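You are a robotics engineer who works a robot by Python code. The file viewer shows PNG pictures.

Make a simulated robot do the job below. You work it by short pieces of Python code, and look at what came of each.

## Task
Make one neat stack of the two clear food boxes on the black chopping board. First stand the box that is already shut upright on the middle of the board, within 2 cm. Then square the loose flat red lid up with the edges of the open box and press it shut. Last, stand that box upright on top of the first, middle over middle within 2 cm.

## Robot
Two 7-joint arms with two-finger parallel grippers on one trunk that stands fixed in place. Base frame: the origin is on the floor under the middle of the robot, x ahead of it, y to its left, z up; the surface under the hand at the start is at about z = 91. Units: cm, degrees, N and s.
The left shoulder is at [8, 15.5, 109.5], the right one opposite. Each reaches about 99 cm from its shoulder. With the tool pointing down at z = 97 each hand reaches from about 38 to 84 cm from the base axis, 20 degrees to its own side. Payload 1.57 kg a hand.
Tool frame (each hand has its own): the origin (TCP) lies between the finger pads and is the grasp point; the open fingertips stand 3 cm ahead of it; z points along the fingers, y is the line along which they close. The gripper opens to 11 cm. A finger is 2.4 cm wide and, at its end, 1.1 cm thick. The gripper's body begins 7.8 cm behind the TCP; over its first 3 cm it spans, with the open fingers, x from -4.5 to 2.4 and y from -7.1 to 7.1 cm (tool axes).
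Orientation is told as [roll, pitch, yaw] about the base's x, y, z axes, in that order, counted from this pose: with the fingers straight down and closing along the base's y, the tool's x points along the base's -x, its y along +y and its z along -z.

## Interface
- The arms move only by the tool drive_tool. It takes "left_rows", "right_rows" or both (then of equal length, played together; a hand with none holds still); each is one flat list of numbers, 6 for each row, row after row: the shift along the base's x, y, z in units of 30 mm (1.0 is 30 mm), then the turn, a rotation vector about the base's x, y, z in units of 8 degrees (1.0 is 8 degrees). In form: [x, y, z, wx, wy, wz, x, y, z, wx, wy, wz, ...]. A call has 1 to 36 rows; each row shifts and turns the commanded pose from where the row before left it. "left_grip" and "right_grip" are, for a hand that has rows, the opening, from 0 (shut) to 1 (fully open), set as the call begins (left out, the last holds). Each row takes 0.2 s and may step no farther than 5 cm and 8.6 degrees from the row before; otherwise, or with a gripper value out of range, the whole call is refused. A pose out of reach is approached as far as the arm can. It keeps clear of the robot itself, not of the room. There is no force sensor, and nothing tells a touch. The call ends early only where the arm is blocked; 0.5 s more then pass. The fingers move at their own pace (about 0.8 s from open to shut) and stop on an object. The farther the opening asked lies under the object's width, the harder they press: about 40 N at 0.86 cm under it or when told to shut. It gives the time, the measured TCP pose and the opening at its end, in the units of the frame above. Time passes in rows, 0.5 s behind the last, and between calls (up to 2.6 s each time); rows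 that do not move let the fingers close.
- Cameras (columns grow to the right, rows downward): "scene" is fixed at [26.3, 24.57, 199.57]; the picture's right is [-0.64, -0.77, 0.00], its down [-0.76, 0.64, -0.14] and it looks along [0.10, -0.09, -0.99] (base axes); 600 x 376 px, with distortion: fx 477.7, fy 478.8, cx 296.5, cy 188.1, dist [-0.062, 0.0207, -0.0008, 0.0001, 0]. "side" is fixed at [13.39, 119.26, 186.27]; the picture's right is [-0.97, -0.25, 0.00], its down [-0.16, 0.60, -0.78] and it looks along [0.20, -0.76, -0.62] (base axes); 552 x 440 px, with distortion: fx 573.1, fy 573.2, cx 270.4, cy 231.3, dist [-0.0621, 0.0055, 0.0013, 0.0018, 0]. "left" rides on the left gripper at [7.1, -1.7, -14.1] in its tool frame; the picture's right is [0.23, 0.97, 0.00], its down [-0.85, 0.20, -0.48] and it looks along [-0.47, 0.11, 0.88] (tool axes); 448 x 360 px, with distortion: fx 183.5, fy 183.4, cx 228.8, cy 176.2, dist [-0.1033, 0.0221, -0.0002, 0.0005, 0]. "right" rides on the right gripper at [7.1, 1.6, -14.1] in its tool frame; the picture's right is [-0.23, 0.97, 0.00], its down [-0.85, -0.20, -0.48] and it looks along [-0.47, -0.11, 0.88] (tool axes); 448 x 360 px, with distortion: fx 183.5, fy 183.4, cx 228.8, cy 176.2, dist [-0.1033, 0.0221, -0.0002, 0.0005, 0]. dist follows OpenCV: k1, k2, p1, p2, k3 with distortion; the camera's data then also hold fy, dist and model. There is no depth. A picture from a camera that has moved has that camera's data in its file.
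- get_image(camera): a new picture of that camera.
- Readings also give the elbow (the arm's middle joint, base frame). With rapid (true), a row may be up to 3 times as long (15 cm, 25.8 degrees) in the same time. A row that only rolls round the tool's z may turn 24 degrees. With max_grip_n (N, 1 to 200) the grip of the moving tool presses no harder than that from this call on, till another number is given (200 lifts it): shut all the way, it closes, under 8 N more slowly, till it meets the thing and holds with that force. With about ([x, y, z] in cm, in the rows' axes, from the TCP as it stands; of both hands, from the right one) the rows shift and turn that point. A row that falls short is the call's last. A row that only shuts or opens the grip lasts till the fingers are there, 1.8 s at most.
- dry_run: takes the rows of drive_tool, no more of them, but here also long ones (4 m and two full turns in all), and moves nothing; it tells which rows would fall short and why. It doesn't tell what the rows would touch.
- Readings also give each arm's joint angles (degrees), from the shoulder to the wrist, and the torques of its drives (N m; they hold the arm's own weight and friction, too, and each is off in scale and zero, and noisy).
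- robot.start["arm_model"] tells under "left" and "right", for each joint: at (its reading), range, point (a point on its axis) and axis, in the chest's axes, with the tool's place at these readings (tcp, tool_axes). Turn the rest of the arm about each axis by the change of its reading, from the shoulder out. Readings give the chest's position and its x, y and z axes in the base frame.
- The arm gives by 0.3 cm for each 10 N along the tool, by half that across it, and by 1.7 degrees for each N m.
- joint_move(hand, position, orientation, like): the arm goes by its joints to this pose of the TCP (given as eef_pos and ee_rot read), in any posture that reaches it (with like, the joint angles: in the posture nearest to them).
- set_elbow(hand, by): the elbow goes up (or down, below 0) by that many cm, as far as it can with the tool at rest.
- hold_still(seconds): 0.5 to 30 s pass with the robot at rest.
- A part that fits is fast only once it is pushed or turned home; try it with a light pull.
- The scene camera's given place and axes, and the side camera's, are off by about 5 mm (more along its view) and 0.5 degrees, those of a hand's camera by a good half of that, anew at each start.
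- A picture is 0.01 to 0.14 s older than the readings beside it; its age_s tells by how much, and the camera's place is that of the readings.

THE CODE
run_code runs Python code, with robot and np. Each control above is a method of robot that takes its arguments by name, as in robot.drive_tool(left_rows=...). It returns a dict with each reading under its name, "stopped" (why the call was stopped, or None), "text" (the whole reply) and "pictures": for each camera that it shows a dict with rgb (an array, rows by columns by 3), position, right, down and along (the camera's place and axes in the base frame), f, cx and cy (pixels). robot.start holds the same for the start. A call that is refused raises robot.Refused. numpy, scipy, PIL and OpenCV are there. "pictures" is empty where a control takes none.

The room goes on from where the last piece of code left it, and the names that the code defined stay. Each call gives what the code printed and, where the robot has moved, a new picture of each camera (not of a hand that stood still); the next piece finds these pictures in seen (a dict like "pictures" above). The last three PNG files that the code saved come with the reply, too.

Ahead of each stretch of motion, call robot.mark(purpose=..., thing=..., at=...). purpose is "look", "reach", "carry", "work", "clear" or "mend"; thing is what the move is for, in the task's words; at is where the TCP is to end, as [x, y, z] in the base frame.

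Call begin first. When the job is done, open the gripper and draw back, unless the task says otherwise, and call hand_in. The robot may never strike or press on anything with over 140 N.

Request:
begin()

```text
The code runs in /workdir/runs/start0.
time: 0.0
left_eef_pos: [12.1, 59.72, 118.23]
left_ee_rot: [0.0, 0.1, 0.0]
left_width: 11.02
left_joint angles: [73.2, -0.6, -11.0, 96.2, -1.0, 75.3, -84.0]
left_joint torques: [-0.79, -13.09, 0.9, -8.03, -0.05, -0.03, -0.06]
left_elbow: [8.24, 25.15, 147.8]
right_eef_pos: [51.19, 1.39, 119.89]
right_ee_rot: [-0.1, 0.2, 0.0]
right_width: 11.02
right_joint angles: [-25.1, 14.8, 2.5, 90.2, -8.9, 79.4, 29.5]
right_joint torques: [-3.39, -13.47, 4.15, -8.45, 0.0, 0.1, -0.01]
right_elbow: [20.36, -15.32, 146.92]
chest position: [8.26, 0.15, 109.43]
chest axes: [[1.0, 0.0004, -0.002], [-0.0004, 1.0, -0.0011], [0.002, 0.0011, 1.0]]
at 0 s; pictures: scene, right, left, side
```

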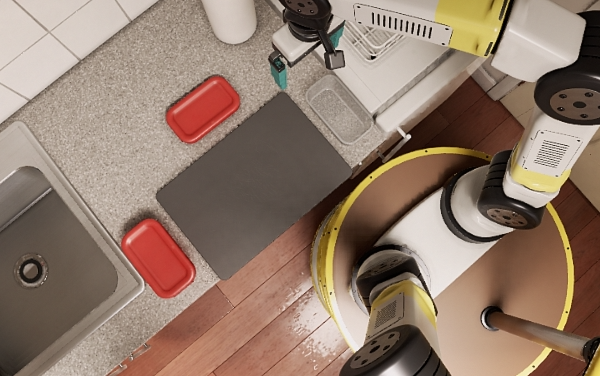

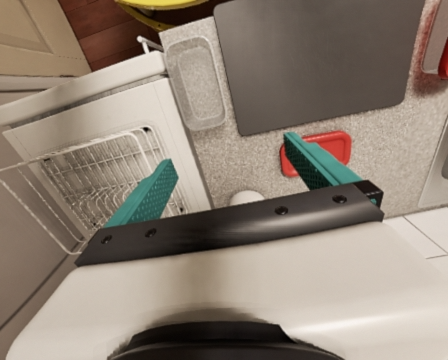

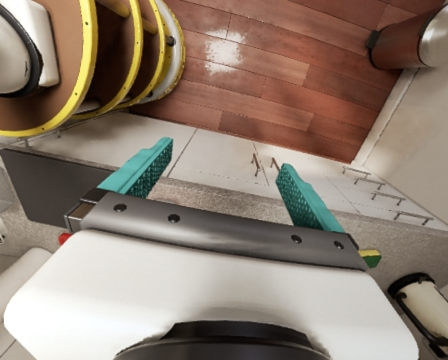

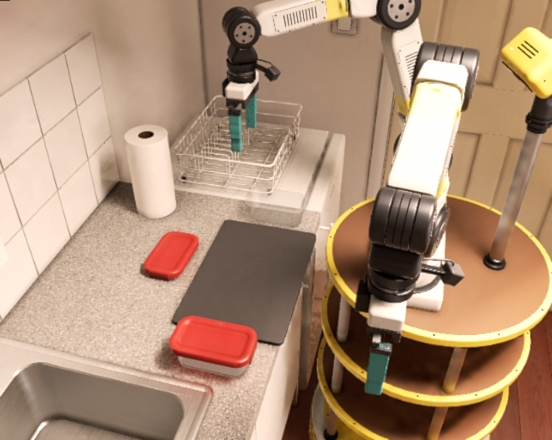

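```python
import cv2, json
from PIL import Image
S=robot.start
print(S.keys())
for k,v in S.items():
    if k not in('pictures','text'): print(k,v)
P=S['pictures']
for c,p in P.items():
    print(c,{k:(v if k!='rgb' else v.shape) for k,v in p.items()})
def save(img,name,box=None,s=3):
    if box is not None:
        x0,y0,x1,y1=box; img=img[y0:y1,x0:x1]
    im=cv2.resize(img,None,fx=s,fy=s,interpolation=cv2.INTER_CUBIC)
    Image.fromarray(im).save(name)
save(P['scene']['rgb'],'a.png',(100,40,400,320),4)
save(P['side']['rgb'],'b.png',(120,160,360,400),5)
save(P['right']['rgb'],'c.png',(140,0,448,200),4)
```

```text
dict_keys(['stopped', 'text', 'time', 'left_eef_pos', 'left_ee_rot', 'left_width', 'left_joint angles', 'left_joint torques', 'left_elbow', 'right_eef_pos', 'right_ee_rot', 'right_width', 'right_joint angles', 'right_joint torques', 'right_elbow', 'chest position', 'chest axes', 'pictures', 'arm_model'])
stopped None
time 0.0
left_eef_pos [12.1, 59.72, 118.23]
left_ee_rot [0.0, 0.1, 0.0]
left_width 11.02
left_joint angles [73.2, -0.6, -11.0, 96.2, -1.0, 75.3, -84.0]
left_joint torques [-0.79, -13.09, 0.9, -8.03, -0.05, -0.03, -0.06]
left_elbow [8.24, 25.15, 147.8]
right_eef_pos [51.19, 1.39, 119.89]
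right_ee_rot [-0.1, 0.2, 0.0]
right_width 11.02
right_joint angles [-25.1, 14.8, 2.5, 90.2, -8.9, 79.4, 29.5]
right_joint torques [-3.39, -13.47, 4.15, -8.45, 0.0, 0.1, -0.01]
right_elbow [20.36, -15.32, 146.92]
chest position [8.26, 0.15, 109.43]
chest axes [[1.0, 0.0004, -0.002], [-0.0004, 1.0, -0.0011], [0.002, 0.0011, 1.0]]
arm_model {'left': {'at': [73.23, -0.6, -10.95, 96.15, -1.01, 75.3, -84.02], 'range': [[-129.0, 129.0], [-84.0, 118.0], [-147.0, 147.0], [2.0, 147.0], [-164.0, 164.0], [-115.0, 115.0], [-172.0, 172.0]], 'point': [[-0.19, 13.01, -14.77], [-0.22, 15.38, 0.04], [-0.28, 17.13, 11.68], [-0.03, 24.99, 38.26], [1.13, 36.67, 39.18], [3.53, 59.43, 33.22], [3.55, 59.44, 26.22]], 'axis': [[-0.002, 0.1582, 0.9874], [-0.9574, 0.2848, -0.0476], [0.005, -0.1483, -0.9889], [-0.9948, 0.0997, -0.02], [-0.1016, -0.9623, 0.2522], [-0.9945, 0.1042, -0.0029], [-0.0031, -0.0013, 1.0]], 'slides': [False, False, False, False, False, False, False], 'tcp': [3.6, 59.46, 8.92], 'tool_axes': [[-1.0, 0.0, -0.0031], [0.0, 1.0, 0.0013], [0.0031, 0.0013, -1.0]]}, 'right': {'at': [-25.11, 14.79, 2.52, 90.19, -8.94, 79.38, 29.53], 'range': [[-129.0, 129.0], [-84.0, 118.0], [-147.0, 147.0], [2.0, 147.0], [-164.0, 164.0], [-115.0, 115.0], [-172.0, 172.0]], 'point': [[-0.19, -13.21, -14.79], [-0.22, -15.62, 0.01], [2.48, -16.18, 11.45], [12.07, -15.64, 37.45], [22.49, -10.42, 39.18], [42.72, 1.05, 34.9], [42.74, 1.06, 27.9]], 'axis': [[0.002, 0.1604, -0.987], [-0.4246, 0.8938, 0.1444], [0.2292, -0.0481, 0.9722], [-0.4627, 0.8733, 0.1523], [0.8556, 0.4849, -0.1812], [-0.4932, 0.8699, -0.0006], [0.0031, 0.0011, -1.0]], 'slides': [False, False, False, False, False, False, False], 'tcp': [42.79, 1.08, 10.6], 'tool_axes': [[-1.0, -0.0003, -0.0031], [-0.0003, 1.0, 0.0011], [0.0031, 0.0011, -1.0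]]}}
scene {'position': array([ 26.3 ,  24.57, 199.57]), 'right': array([-0.6413, -0.7673,  0.    ]), 'down': array([-0.7602,  0.6353, -0.1357]), 'along': array([ 0.1042, -0.087 , -0.9907]), 'f': 477.7, 'cx': 296.5, 'cy': 188.1, 'fy': 478.8, 'dist': array([-0.062 ,  0.0207, -0.0008,  0.0001,  0.    ]), 'model': 'radial', 'age_s': 0.024, 'rgb': (376, 600, 3)}
right {'position': array([ 44.24,   2.99, 134.01]), 'right': array([ 0.2242,  0.9745, -0.0013]), 'down': array([ 0.8561, -0.1964,  0.478 ]), 'along': array([ 0.4656, -0.1083, -0.8783]), 'f': 183.5, 'cx': 228.8, 'cy': 176.2, 'fy': 183.4, 'dist': array([-0.1033,  0.0221, -0.0002,  0.0005,  0.    ]), 'model': 'radial', 'age_s': 0.036, 'rgb': (360, 448, 3)}
left {'position': array([  4.87,  57.99, 132.18]), 'right': array([-2.272e-01,  9.739e-01, -2.000e-04]), 'down': array([0.8551, 0.1996, 0.4785]), 'along': array([ 0.4661,  0.1085, -0.878 ]), 'f': 183.5, 'cx': 228.8, 'cy': 176.2, 'fy': 183.4, 'dist': array([-0.1033,  0.0221, -0.0002,  0.0005,  0.    ]), 'model': 'radial', 'age_s': 0.048, 'rgb': (360, 448, 3)}
side {'position': array([ 13.39, 119.26, 186.27]), 'right': array([-0.967 , -0.2547,  0.    ]), 'down': array([-0.1586,  0.6023, -0.7823]), 'along': array([ 0.1993, -0.7565, -0.6228]), 'f': 573.1, 'cx': 270.4, 'cy': 231.3, 'fy': 573.2, 'dist': array([-0.0621,  0.0055,  0.0013,  0.0018,  0.    ]), 'model': 'radial', 'age_s': 0.031, 'rgb': (440, 552, 3)}
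at 0 s; pictures: a.png, b.png, c.png
```

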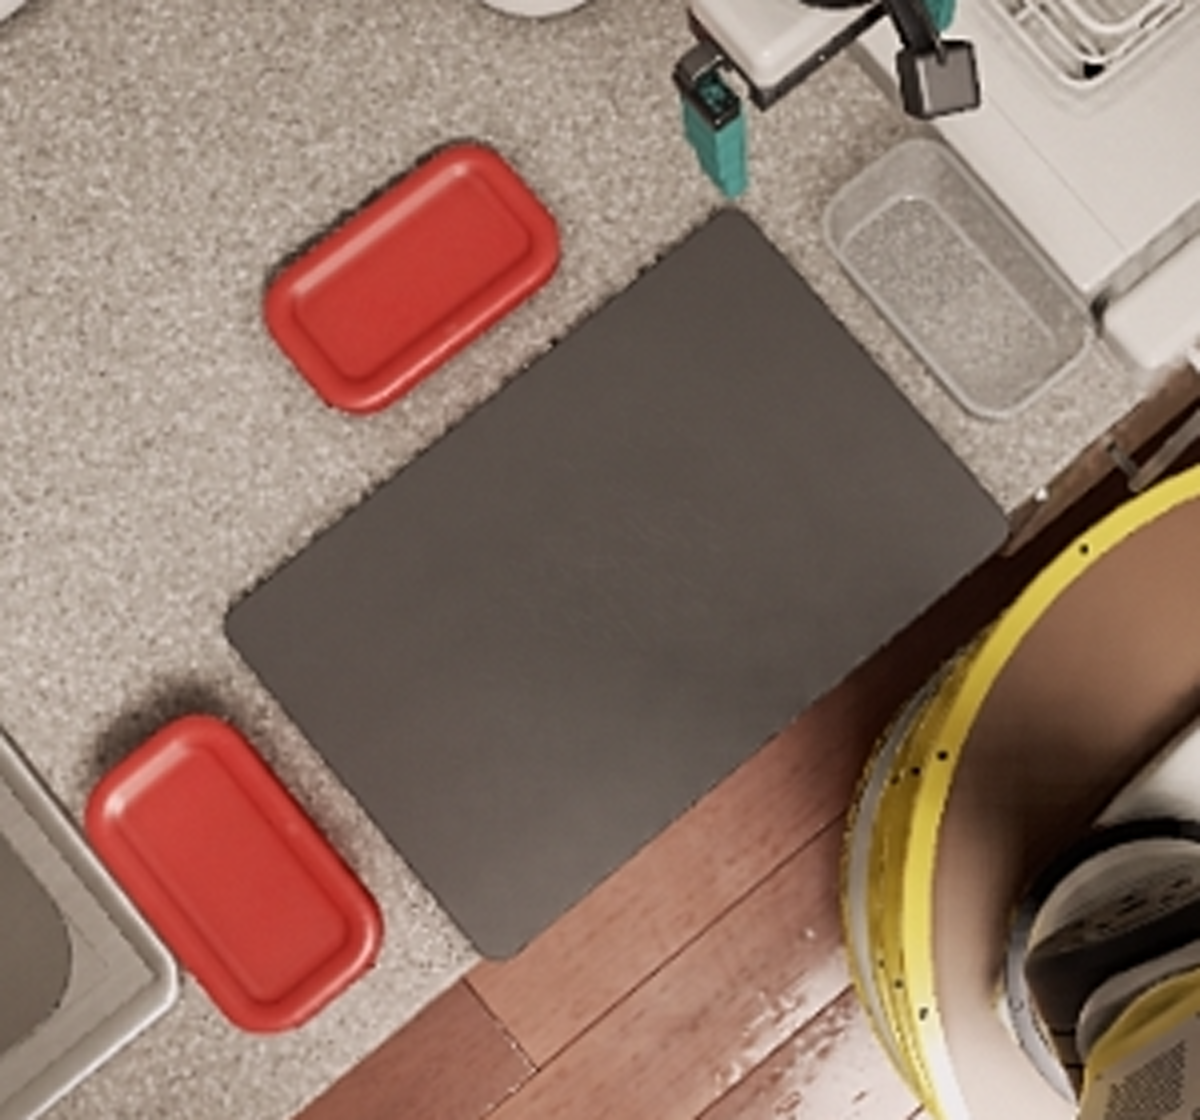

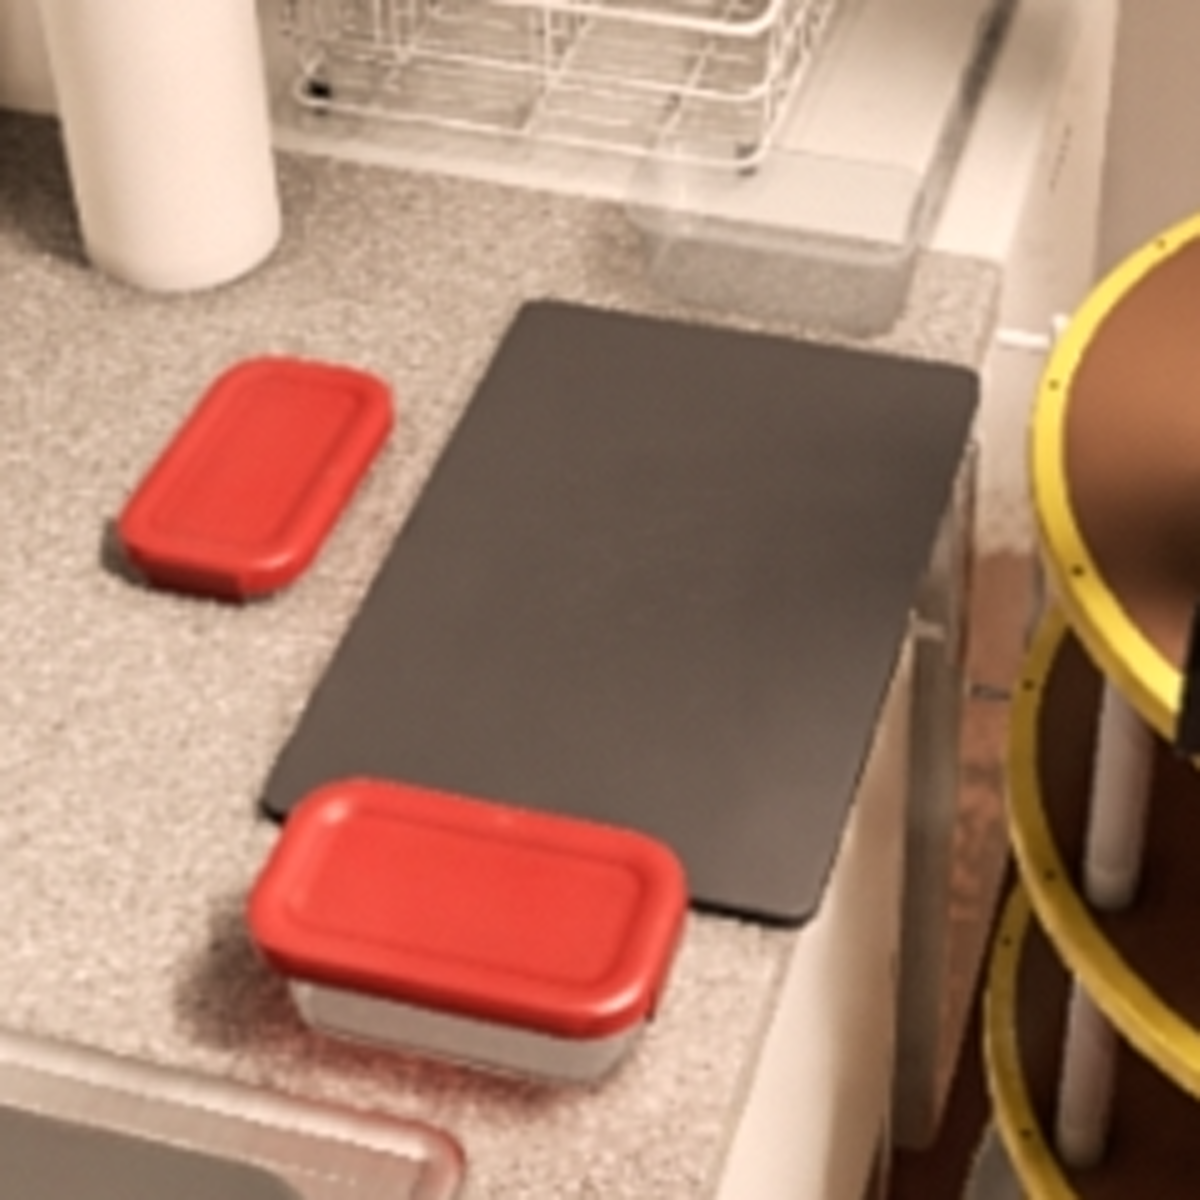

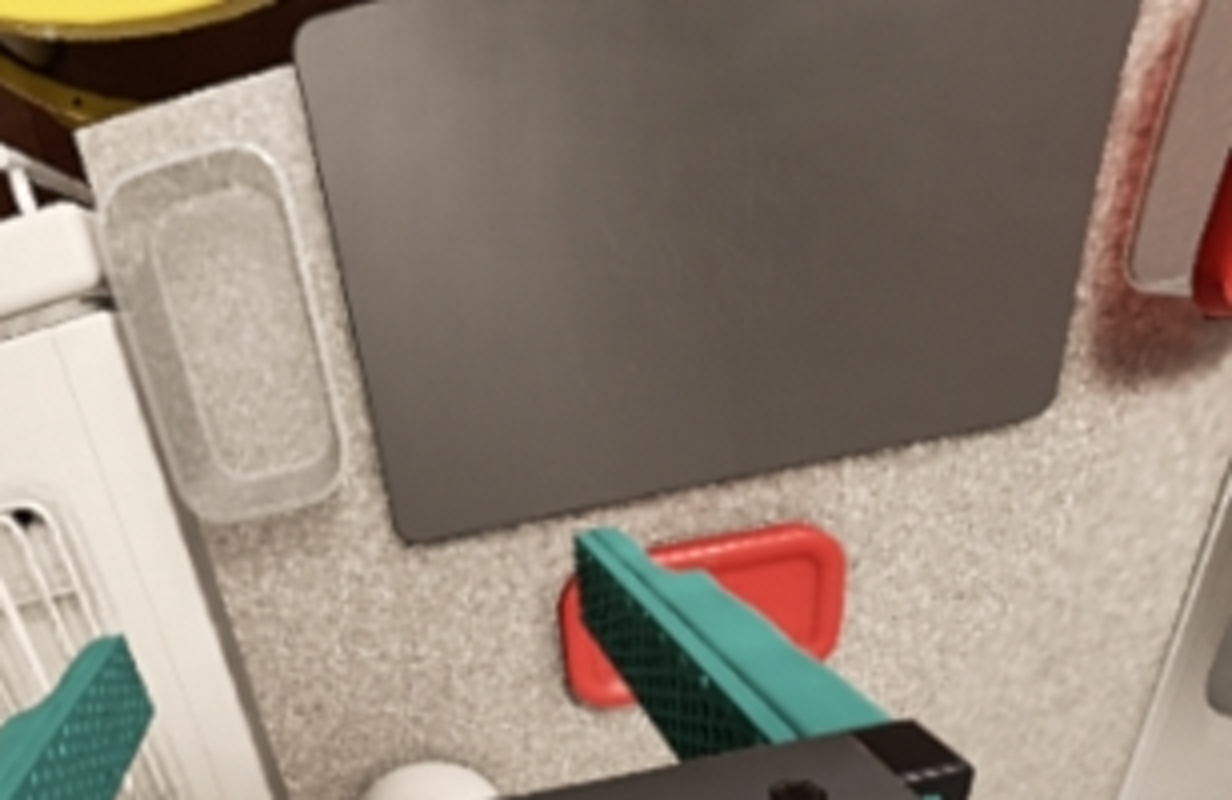

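```python
from scipy.optimize import least_squares
from scipy.spatial.transform import Rotation as Rot
def Kd(p): return np.array([[p['f'],0,p['cx']],[0,p.get('fy',p['f']),p['cy']],[0,0,1.]]), np.array(p['dist'],float)
def Rm(p):
    M=np.array([p['right'],p['down'],p['along']],float)
    u,_,vt=np.linalg.svd(M); return u@vt
def proj(p,X):
    X=np.atleast_2d(np.array(X,float)); K,d=Kd(p)
    Xc=(X-p['position'])@Rm(p).T
    uv,_=cv2.projectPoints(Xc.reshape(-1,1,3),np.zeros(3),np.zeros(3),K,d)
    return uv.reshape(-1,2)
def ray(p,uv):
    K,d=Kd(p); uv=np.atleast_2d(np.array(uv,float))
    n=cv2.undistortPointsIter(uv.reshape(-1,1,2),K,d,None,None,(3,100,1e-9)).reshape(-1,2)
    r=np.c_[n,np.ones(len(n))]@Rm(p); return r/np.linalg.norm(r,axis=1)[:,None]
def onz(p,uv,z):
    r=ray(p,uv); t=(z-p['position'][2])/r[:,2]; return p['position']+r*t[:,None]
def tri(*a):
    A=np.zeros((3,3));b=np.zeros(3)
    for p,uv in a:
        r=ray(p,uv)[0];M=np.eye(3)-np.outer(r,r);A+=M;b+=M@p['position']
    X=np.linalg.solve(A,b)
    return X.round(2),[ (proj(p,X)[0]-uv).round(1) for p,uv in a]
def z(u,v,x0,y0,s): return np.array([(u+.5)/s-.5+x0,(v+.5)/s-.5+y0])
A=lambda u,v:z(u,v,100,40,4); B=lambda u,v:z(u,v,120,160,5); C=lambda u,v:z(u,v,140,0,4)
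sc,sd,rc=P['scene'],P['side'],P['right']
print('board')
print(tri((sc,A(730,208)),(sd,B(530,302)),(rc,C(405,540))))
print(tri((sc,A(1006,530)),(sd,B(975,371)),(rc,C(299,28))))
print(tri((sc,A(226,628)),(sd,B(263,805)),(rc,C(1048,408))))
print(tri((sc,A(497,960)),(sd,B(805,918))))
def ortho(p,zz,xr,yr,s=20):
    xs=np.arange(xr[1],xr[0],-1/s); ys=np.arange(yr[1],yr[0],-1/s)
    Y,X=np.meshgrid(ys,xs)
    uv=proj(p,np.c_[X.ravel(),Y.ravel(),np.full(X.size,zz)]).astype(np.float32).reshape(*X.shape,2)
    im=cv2.remap(p['rgb'],uv[...,0],uv[...,1],cv2.INTER_CUBIC)
    im=im.copy()
    for x in range(int(np.ceil(xr[0]/5))*5,int(xr[1])+1,5):
        r=int((xr[1]-x)*s); cv2.line(im,(0,r),(12,r),(0,0,255),1); cv2.putText(im,str(x),(14,r+4),0,.45,(0,0,255),1)
    for y in range(int(np.ceil(yr[0]/5))*5,int(yr[1])+1,5):
        c=int((yr[1]-y)*s); cv2.line(im,(c,0),(c,12),(0,0,255),1); cv2.putText(im,str(y),(c-8,26),0,.45,(0,0,255),1)
    return im
for n,p in zip('abc',(sc,sd,rc)):
    Image.fromarray(ortho(p,91.5,(25,85),(-20,65),14)).save(n+'.png')
```

```text
board
(array([56.73,  3.07, 91.98]), [array([1.5, 1.5]), array([-0.6, -0.1]), array([0.4, 1.4])])
(array([31.99,  3.29, 92.6 ]), [array([1.2, 1.3]), array([ 0. , -0.7]), array([1.3, 2.4])])
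(array([56.46, 41.01, 92.08]), [array([0.1, 0.7]), array([ 0.2, -0.2]), array([-0.3,  0.8])])
(array([32.06, 40.7 , 91.51]), [array([0.7, 0.6]), array([-1. , -0.1])])
at 0 s; pictures: a.png, b.png, c.png
```

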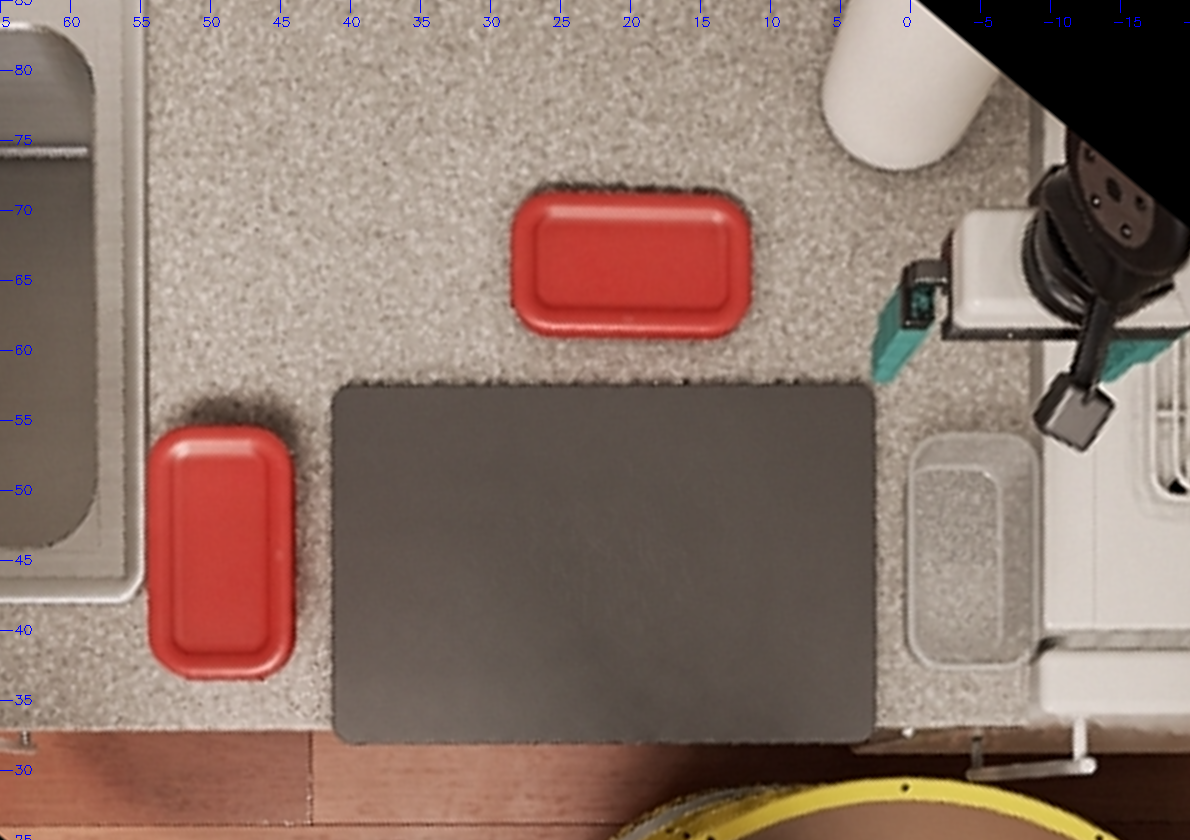

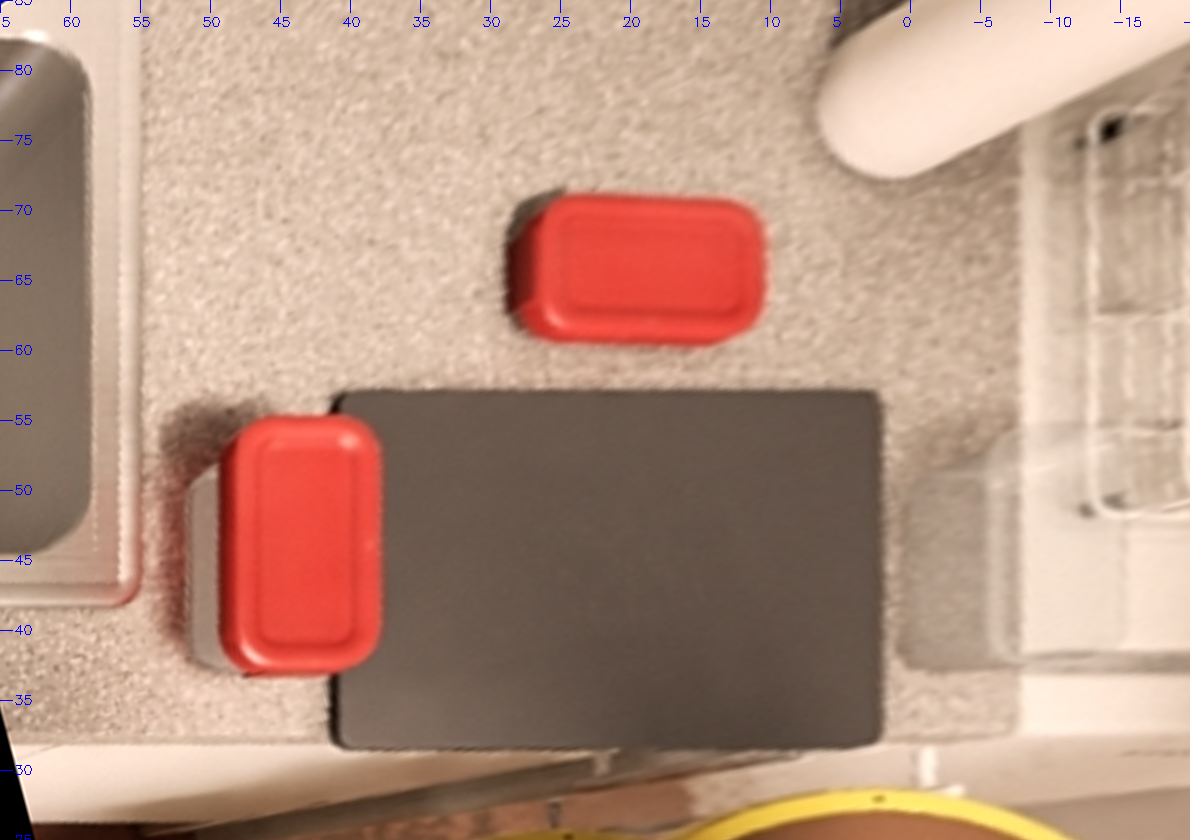

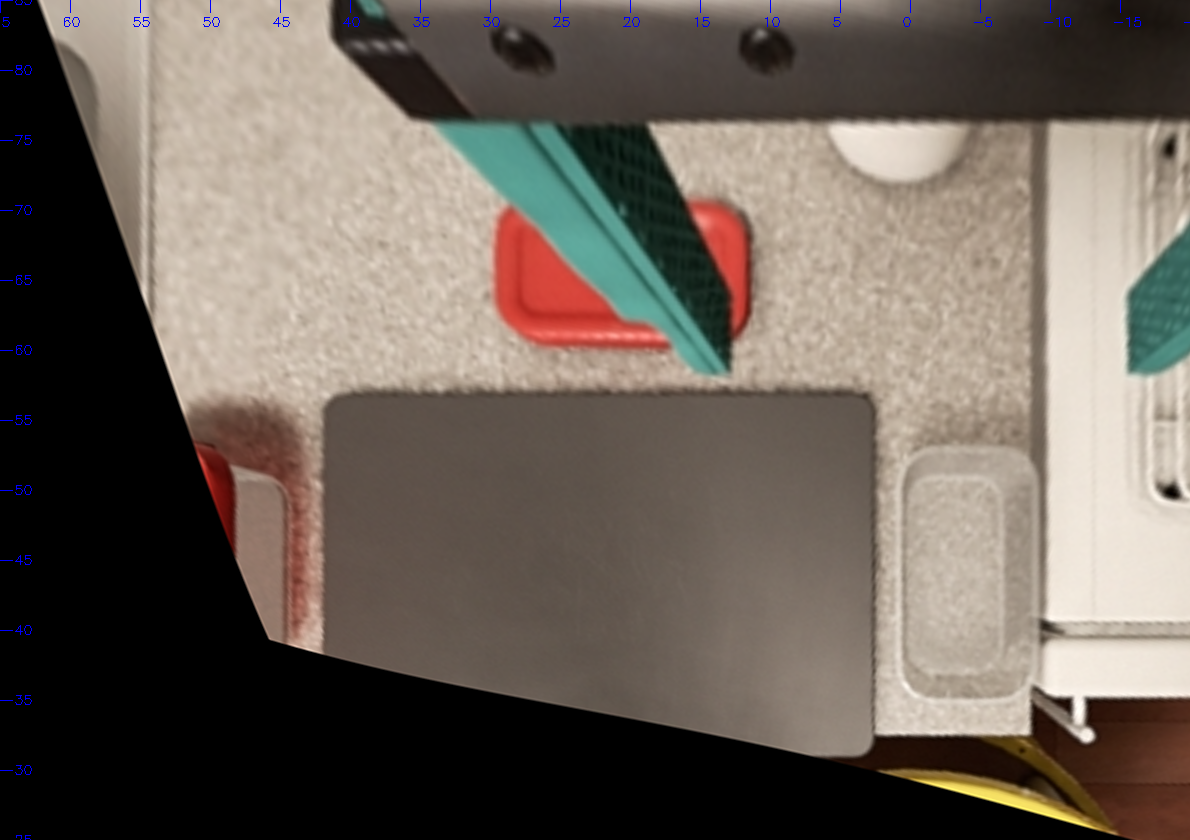

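```python
save(sd['rgb'],'a.png',(160,305,270,390),10)
save(sd['rgb'],'b.png',(135,220,210,290),13)
save(sd['rgb'],'c.png',(235,175,320,240),12)
```

```text
at 0 s; pictures: a.png, b.png, c.png
```

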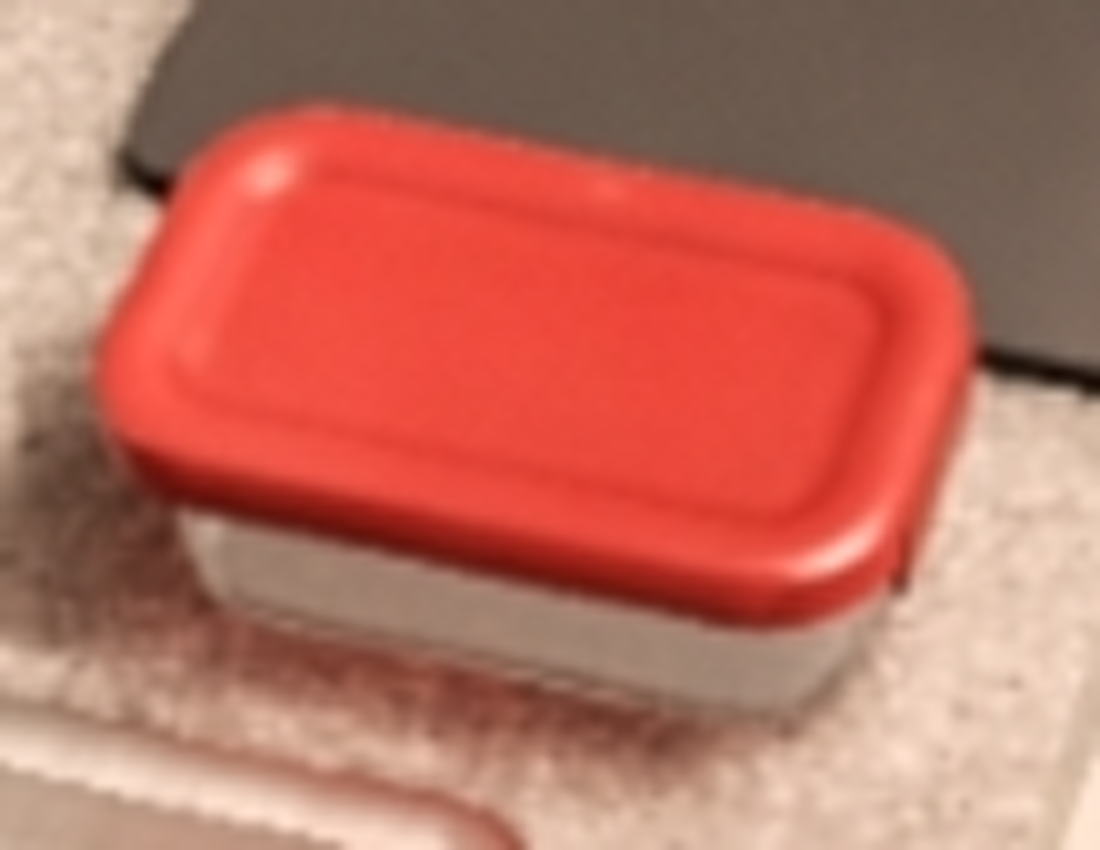

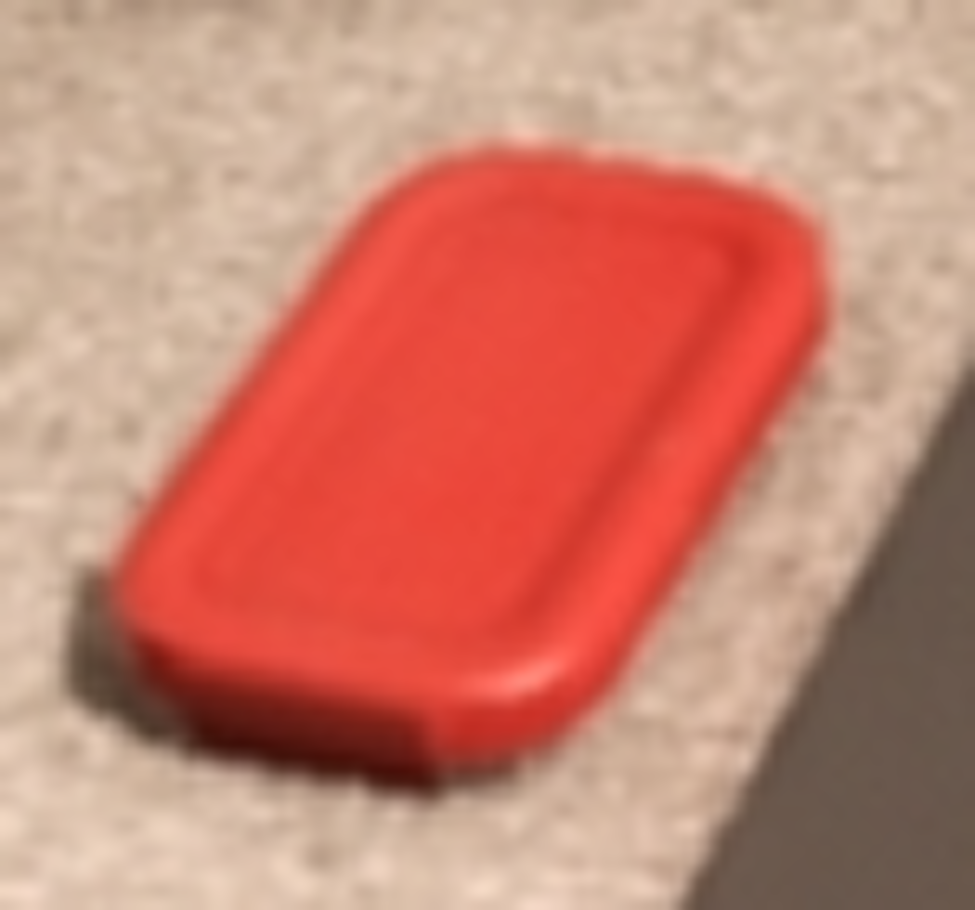

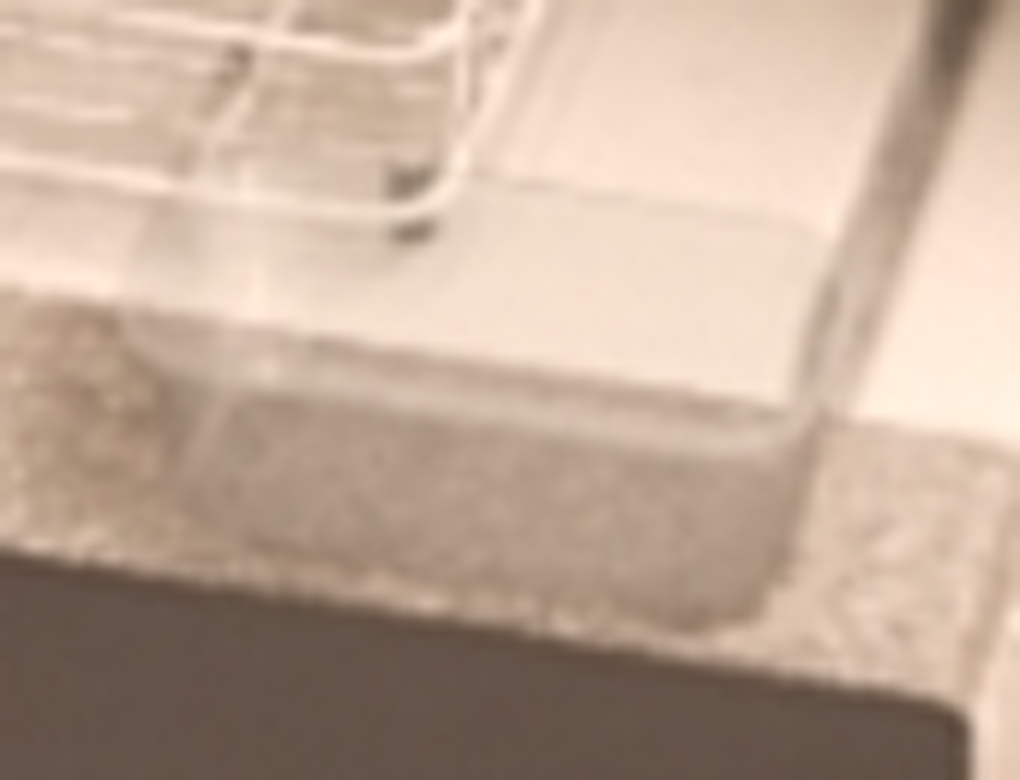

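```python
from scipy.spatial import ConvexHull
def rrect(L,W,r,n=8):
    pts=[]
    for (sx,sy,a0) in((1,1,0),(-1,1,90),(-1,-1,180),(1,-1,270)):
        a=np.radians(a0+np.linspace(0,90,n))
        pts.append(np.c_[sx*(L/2-r)+r*np.cos(a),sy*(W/2-r)+r*np.sin(a)])
    return np.vstack(pts)
def place(p2,x,y,yaw,zz):
    c,s=np.cos(np.radians(yaw)),np.sin(np.radians(yaw))
    return np.c_[p2@np.array([[c,s],[-s,c]])+[x,y],np.full(len(p2),zz)]
def lidpts(x,y,yaw,zt,L,W,r,h,f=0.5):
    out=[]
    for a in (0,30,60,90):
        d=f*(1-np.sin(np.radians(a))); dz=f*(1-np.cos(np.radians(a)))
        out.append(place(rrect(L-2*d,W-2*d,r-d),x,y,yaw,zt-dz))
    out.append(place(rrect(L,W,r),x,y,yaw,zt-h))
    return np.vstack(out)
def hulldist(uv,q):
    H=ConvexHull(uv); return (q@H.equations[:,:2].T+H.equations[:,2]).max(1)
def redcont(p,seed,s=4,thr=None):
    im=p['rgb'].astype(np.float32)
    im=cv2.resize(im,None,fx=s,fy=s,interpolation=cv2.INTER_CUBIC)
    red=(im[...,0]-im[...,1])/(im[...,0]+im[...,1]+20)
    m=(red>(thr or 0.3)).astype(np.uint8)
    n,lab=cv2.connectedComponents(m)
    l=lab[int(seed[1]*s),int(seed[0]*s)]
    cs,_=cv2.findContours((lab==l).astype(np.uint8),cv2.RETR_EXTERNAL,cv2.CHAIN_APPROX_NONE)
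    c=max(cs,key=len)[:,0,:].astype(float)
    return (c+.5)/s-.5
def overlay(p,curves,name,box=None,s=6,pts=None):
    img=p['rgb']; 
    if box is None:
        al=np.vstack(curves); box=(max(0,int(al[:,0].min())-12),max(0,int(al[:,1].min())-12),min(img.shape[1],int(al[:,0].max())+12),min(img.shape[0],int(al[:,1].max())+12))
    x0,y0,x1,y1=box
    if s is None: s=max(1,int(1100/max(x1-x0,y1-y0)))
    im=cv2.resize(img[y0:y1,x0:x1],None,fx=s,fy=s,interpolation=cv2.INTER_CUBIC)
    cols=[(0,0,255),(0,200,0),(255,0,255),(0,200,200)]
    for i,c in enumerate(curves):
        q=((c-[x0,y0]+.5)*s-.5)
        cv2.polylines(im,[np.round(q*16).astype(np.int32)],True,cols[i%4],1,cv2.LINE_AA,4)
    if pts is not None:
        for q in ((pts-[x0,y0]+.5)*s-.5): cv2.circle(im,(int(round(q[0])),int(round(q[1]))),1,(255,255,0),-1)
    if name: Image.fromarray(im).save(name)
    return im
def hull(uv): return uv[ConvexHull(uv).vertices]
obs=[(0,sc,redcont(sc,(158,258))),(0,sd,redcont(sd,(213,342))),(1,sc,redcont(sc,(203,108))),(1,sd,redcont(sd,(172,254)))]
def res(v):
    o=[]
    for k,p,c in obs:
        o.append(hulldist(proj(p,lidpts(*v[4*k:4*k+4],*v[8+0:8+2] if k==0 else v[12:14],*v[10:12])),c[::4]))
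    return np.concatenate(o)
r=least_squares(res,[44.5,48,0,98,65.5,20,90,93,17,9.8,2.5,1.5,17,9.8],loss='soft_l1',f_scale=.3)
print(r.x.round(2),np.std(r.fun))
v=r.x
ims=[overlay(p,[hull(proj(p,lidpts(*v[4*k:4*k+4],*v[8+0:8+2] if k==0 else v[12:14],*v[10:12])))],None,pts=c[::4]) for k,p,c in obs]
def tile(ims,name,cols=2):
    h=max(i.shape[0] for i in ims);w=max(i.shape[1] for i in ims)
    rows=(len(ims)+cols-1)//cols
    T=np.zeros((h*rows,w*cols,3),np.uint8)
    for k,i in enumerate(ims): T[k//cols*h:k//cols*h+i.shape[0],k%cols*w:k%cols*w+i.shape[1]]=i
    Image.fromarray(T).save(name)
tile(ims,'a.png')
tile([ortho(p,97,(32,58),(-14,6),22) for p in (sc,sd,rc)],'b.png',3)
tile([ortho(p,91,(32,58),(-14,6),22) for p in (sc,sd,rc)],'c.png',3)
```

```text
[44.59 47.96  0.23 97.85 65.91 19.96 88.86 92.71 16.86  9.9   3.11  1.54
 16.95  9.96] 1.092942734118977
at 0 s; pictures: a.png, b.png, c.png
```

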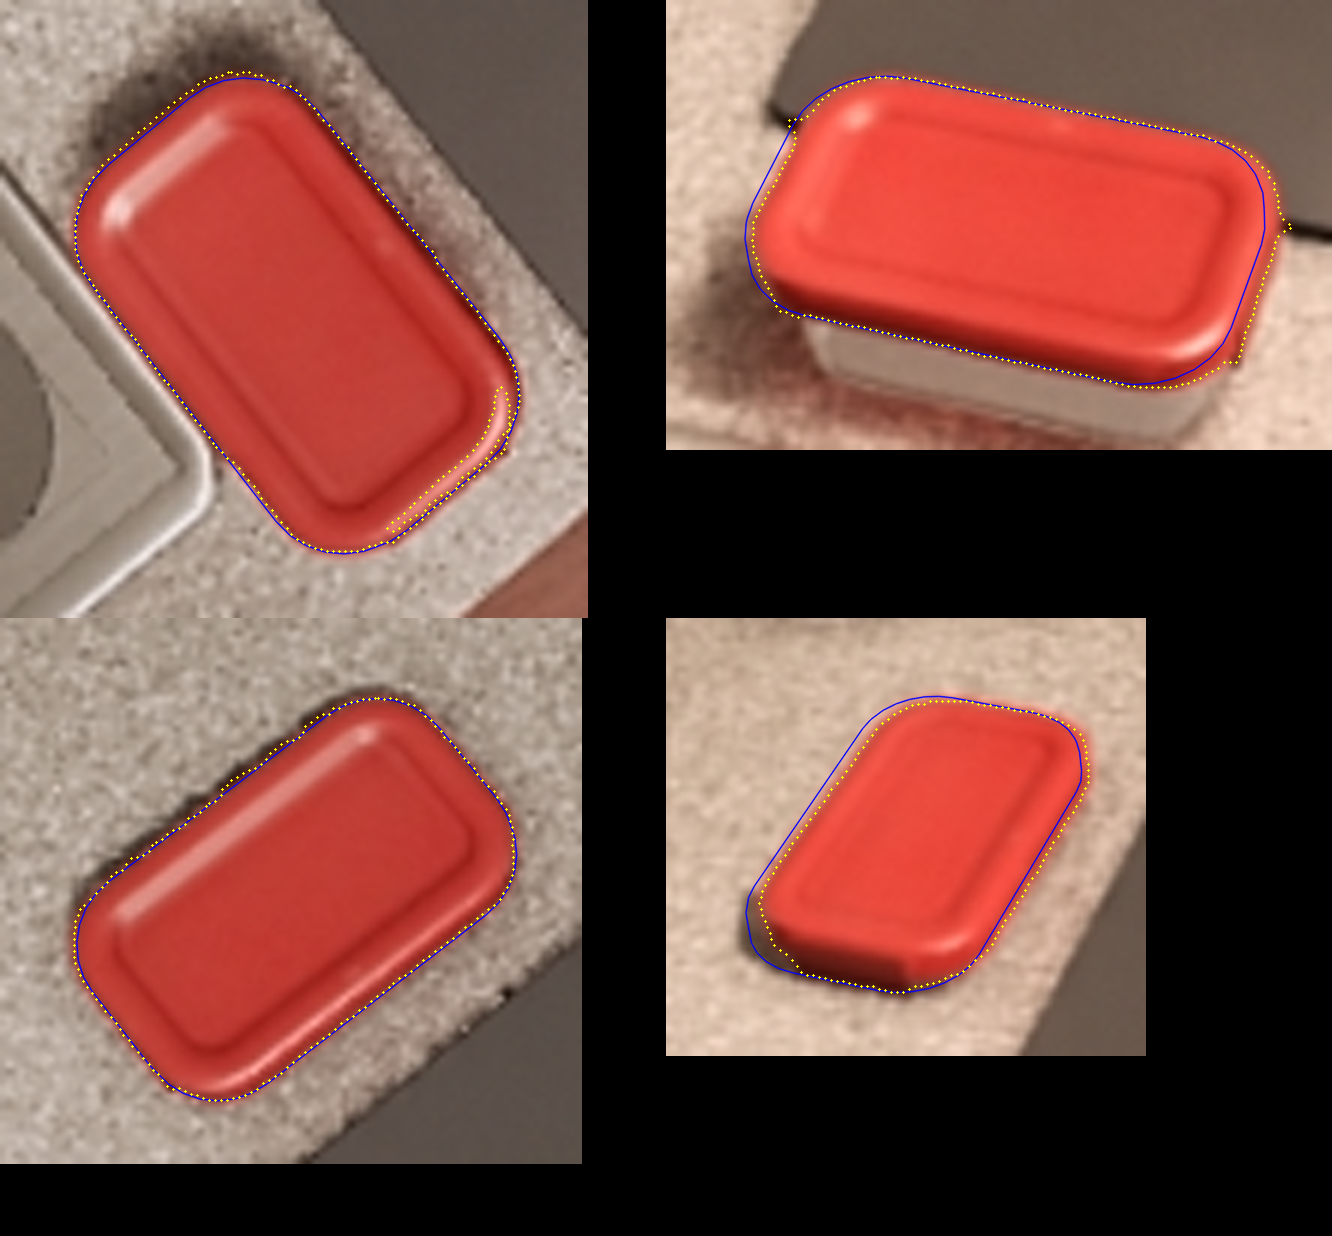

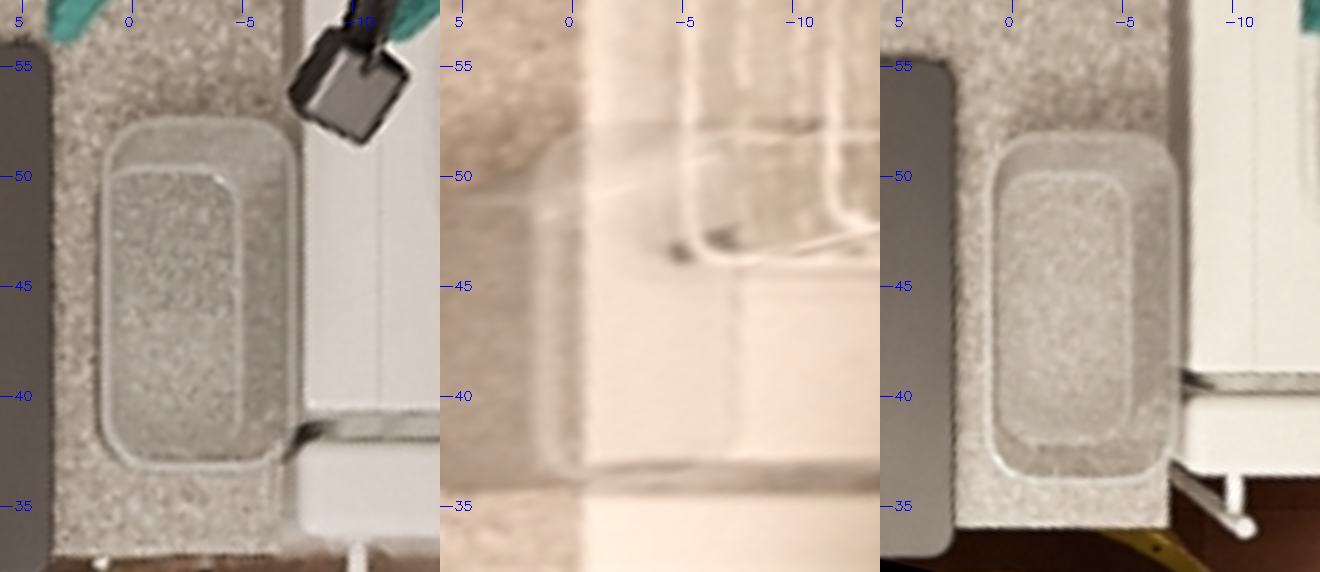

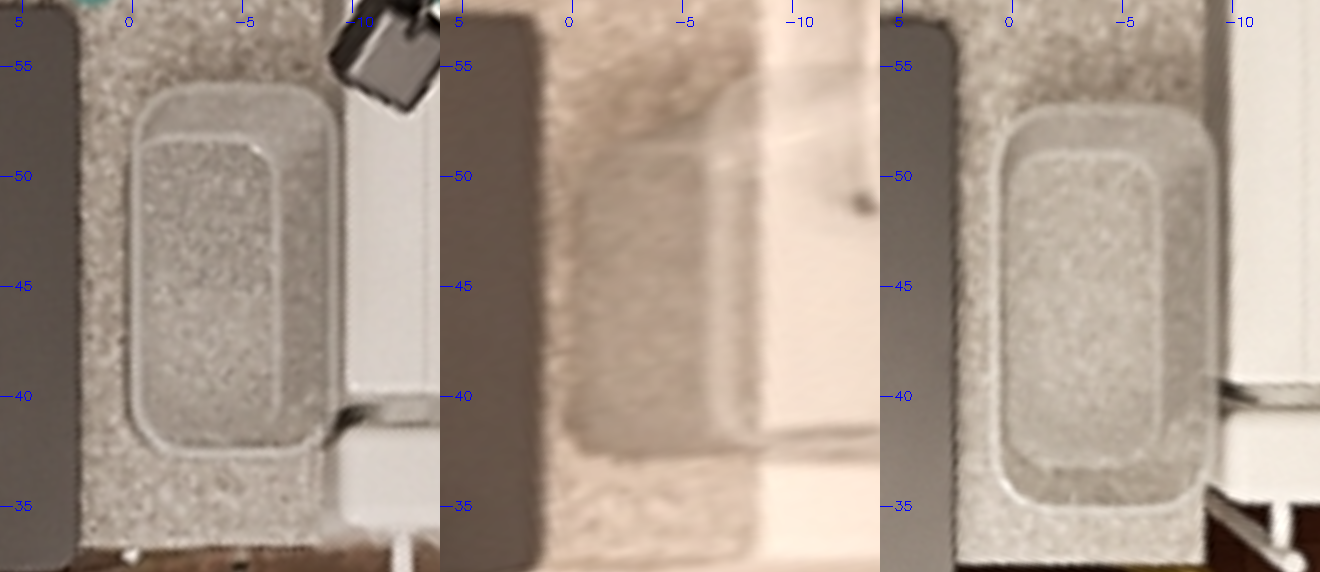

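```python
np.set_printoptions(suppress=True,precision=2,linewidth=150)
cmd={h:[np.array(S[h+'_eef_pos'],float),Rot.from_euler('xyz',S[h+'_ee_rot'],degrees=True)] for h in('left','right')}
last=S; LOG=[]
def E(r=0,p=0,y=0): return Rot.from_euler('xyz',[r,p,y],degrees=True)
def plan(h,wps,rot=None,v=4.0,w=7.5,blend=3.0,n=None,rspan=(0,1)):
    p0,R0=cmd[h]; pts=[p0]+[np.array(q,float) for q in wps]
    # rounded polyline
    path=[pts[0]]
    for i in range(1,len(pts)-1):
        a,b,c=pts[i-1:i+2]; d1=np.linalg.norm(b-a); d2=np.linalg.norm(c-b)
        k=min(blend,d1*.5,d2*.5); q0=b+(a-b)/d1*k; q1=b+(c-b)/d2*k
        for t in np.linspace(0,1,12): path.append((1-t)**2*q0+2*t*(1-t)*b+t*t*q1)
    path.append(pts[-1]); path=np.array(path)
    s=np.r_[0,np.cumsum(np.linalg.norm(np.diff(path,axis=0),axis=1))]
    rv=((rot if rot is not None else R0)*R0.inv()).as_rotvec(degrees=True)
    def prof(n):
        wt=np.minimum(1,np.minimum(np.arange(n)+.6,np.arange(n)[::-1]+.6)/2.5); return np.r_[0,np.cumsum(wt)]/wt.sum()
    N=n or 1
    while True:
        u=prof(N); ur=np.clip((u-rspan[0])/(rspan[1]-rspan[0]),0,1)
        if n or (np.diff(u).max()*s[-1]<=v and np.diff(ur).max()*np.linalg.norm(rv)<=w): break
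        N+=1
    pos=np.array([np.interp(u*s[-1],s,path[:,k]) for k in range(3)]).T if s[-1]>0 else np.repeat(p0[None],N+1,0)
    rows=np.c_[np.diff(pos,axis=0)/3,np.diff(ur)[:,None]*rv/8]
    return rows
def apply(h,rows):
    for r in rows:
        cmd[h][0]=cmd[h][0]+r[:3]*3; cmd[h][1]=Rot.from_rotvec(r[3:]*8,degrees=True)*cmd[h][1]
def drive(**k):
    global last
    a=dict(k)
    for h in('left','right'):
        if h+'_rows' in a: a[h+'_rows']=[float(x) for x in np.ravel(a[h+'_rows'])]
    o=robot.drive_tool(**a); last=o; LOG.append(o)
    for h in('left','right'):
        if h+'_rows' in k:
            apply(h,np.reshape(k[h+'_rows'],(-1,6)))
            print(h,'cmd',cmd[h][0],cmd[h][1].as_euler('xyz',degrees=True),'meas',o[h+'_eef_pos'],o[h+'_ee_rot'],'w',o[h+'_width'])
            print('   q',o[h+'_joint angles'],'tq',o[h+'_joint torques'])
    if o['stopped']: print('STOPPED',o['stopped'],o['text'])
    return o
def dry(h,rows): 
    o=robot.dry_run(**{h+'_rows':[float(x) for x in np.ravel(rows)]}); print(o['text']); return o
r1=plan('left',[(44.4,48,106.5)],E(0,0,0))
print(len(r1))
dry('left',np.vstack([r1,[0,0,-9.5/3,0,0,0],[0,0,2,0,0,0],[0,-26/3,0,0,0,0],[0,0,-2,0,0,0]]))
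for sg in (1,-1):
    dry('right',np.array([[14.5/3,18.5/3,-15/3,0,0,sg*90/8],[0,0,-10.5/3,0,0,0],[0,0,10/3,0,0,0],[-21.5/3,-23/3,0,0,0,-sg*90/8],[0,0,-6/3,0,0,0],[0,0,10/3,0,0,0],[0,25/3,0,0,0,0]]))
```

```text
12
every row is in reach
every row is in reach
every row is in reach
at 0 s; pictures: scene, side
```

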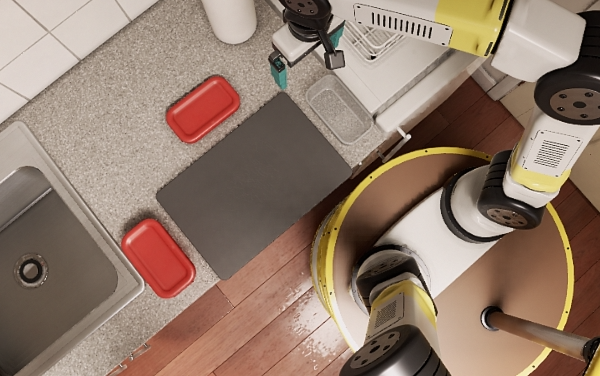

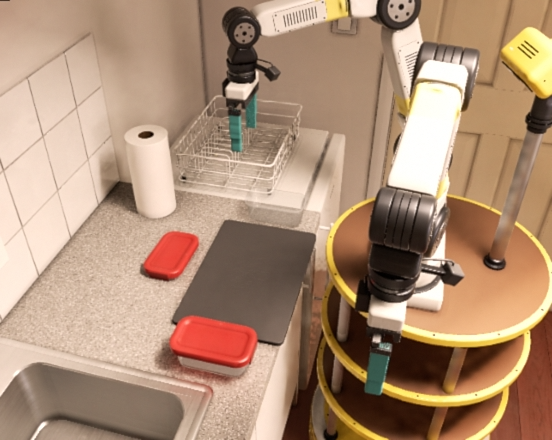

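```python
robot.mark(purpose="reach",thing="the box that is already shut",at=[44.4,48,97.5])
o=drive(left_rows=plan('left',[(44.4,48,105.5)],E(0,0,0)),left_grip=1.0)
L1=o['pictures'].get('left'); print(o['pictures'].keys())
```

```text
left cmd [ 44.4  48.  105.5] [0. 0. 0.] meas [44.18, 47.97, 105.55] [0.0, 0.1, 0.0] w 11.02
   q [45.0, 13.7, 7.5, 102.3, -10.5, 58.8, -32.7] tq [-2.16, -16.4, 2.22, -7.23, 0.01, 0.04, -0.07]
dict_keys([])
at 3 s; pictures: scene, left, side
```

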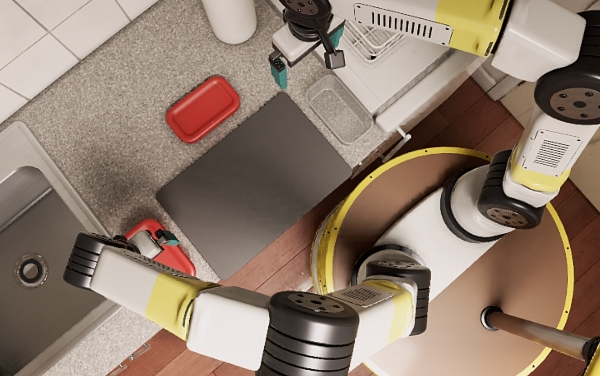

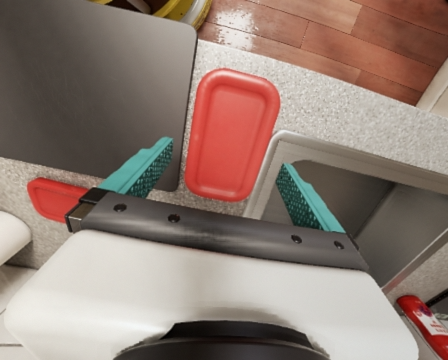

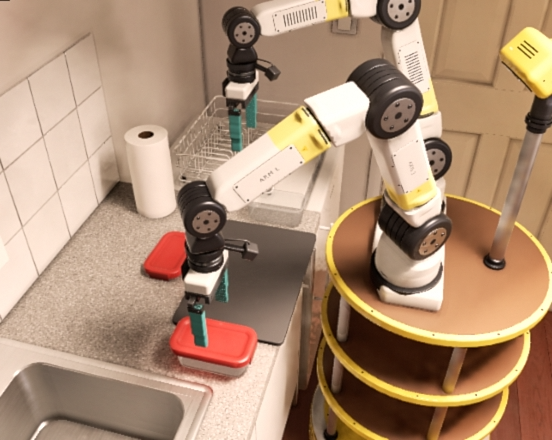

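```python
L1=seen['left']; SC1=seen['scene']; SD1=seen['side']
print({k:v for k,v in L1.items() if k!='rgb'})
def convc(c,tol=0.6):
    return c[hulldist(c,c)>-tol]
c=convc(redcont(L1,(232,135),thr=.25))
for zt in (97.4,97.85,98.3):
    r=least_squares(lambda v:hulldist(proj(L1,lidpts(v[0],v[1],v[2],zt,v[3],v[4],v[5],1.5)),c[::3]),[44.5,48,0,17,9.9,3],loss='soft_l1',f_scale=.3)
    print(zt,r.x,np.std(r.fun))
v=r.x
overlay(L1,[hull(proj(L1,lidpts(v[0],v[1],v[2],zt,v[3],v[4],v[5],1.5)))],'a.png',box=(130,50,320,220),pts=c[::3])
Image.fromarray(ortho(L1,91.8,(25,75),(5,65),20)).save('b.png')
save(SD1['rgb'],'c.png',(150,240,290,390),7)
```

```text
{'position': array([ 37.  ,  46.24, 119.36]), 'right': array([-0.23,  0.97, -0.  ]), 'down': array([0.86, 0.2 , 0.48]), 'along': array([ 0.46,  0.11, -0.88]), 'f': 183.5, 'cx': 228.8, 'cy': 176.2, 'fy': 183.4, 'dist': array([-0.1 ,  0.02, -0.  ,  0.  ,  0.  ]), 'model': 'radial', 'age_s': 0.042}
97.4 [44.52 47.78 -0.25 17.03  9.87  3.08] 0.22759931420278082
97.85 [44.37 47.75 -0.25 16.69  9.67  3.02] 0.2276679955049594
98.3 [44.22 47.72 -0.25 16.34  9.48  2.96] 0.22774438899356375
at 3 s; pictures: a.png, b.png, c.png
```

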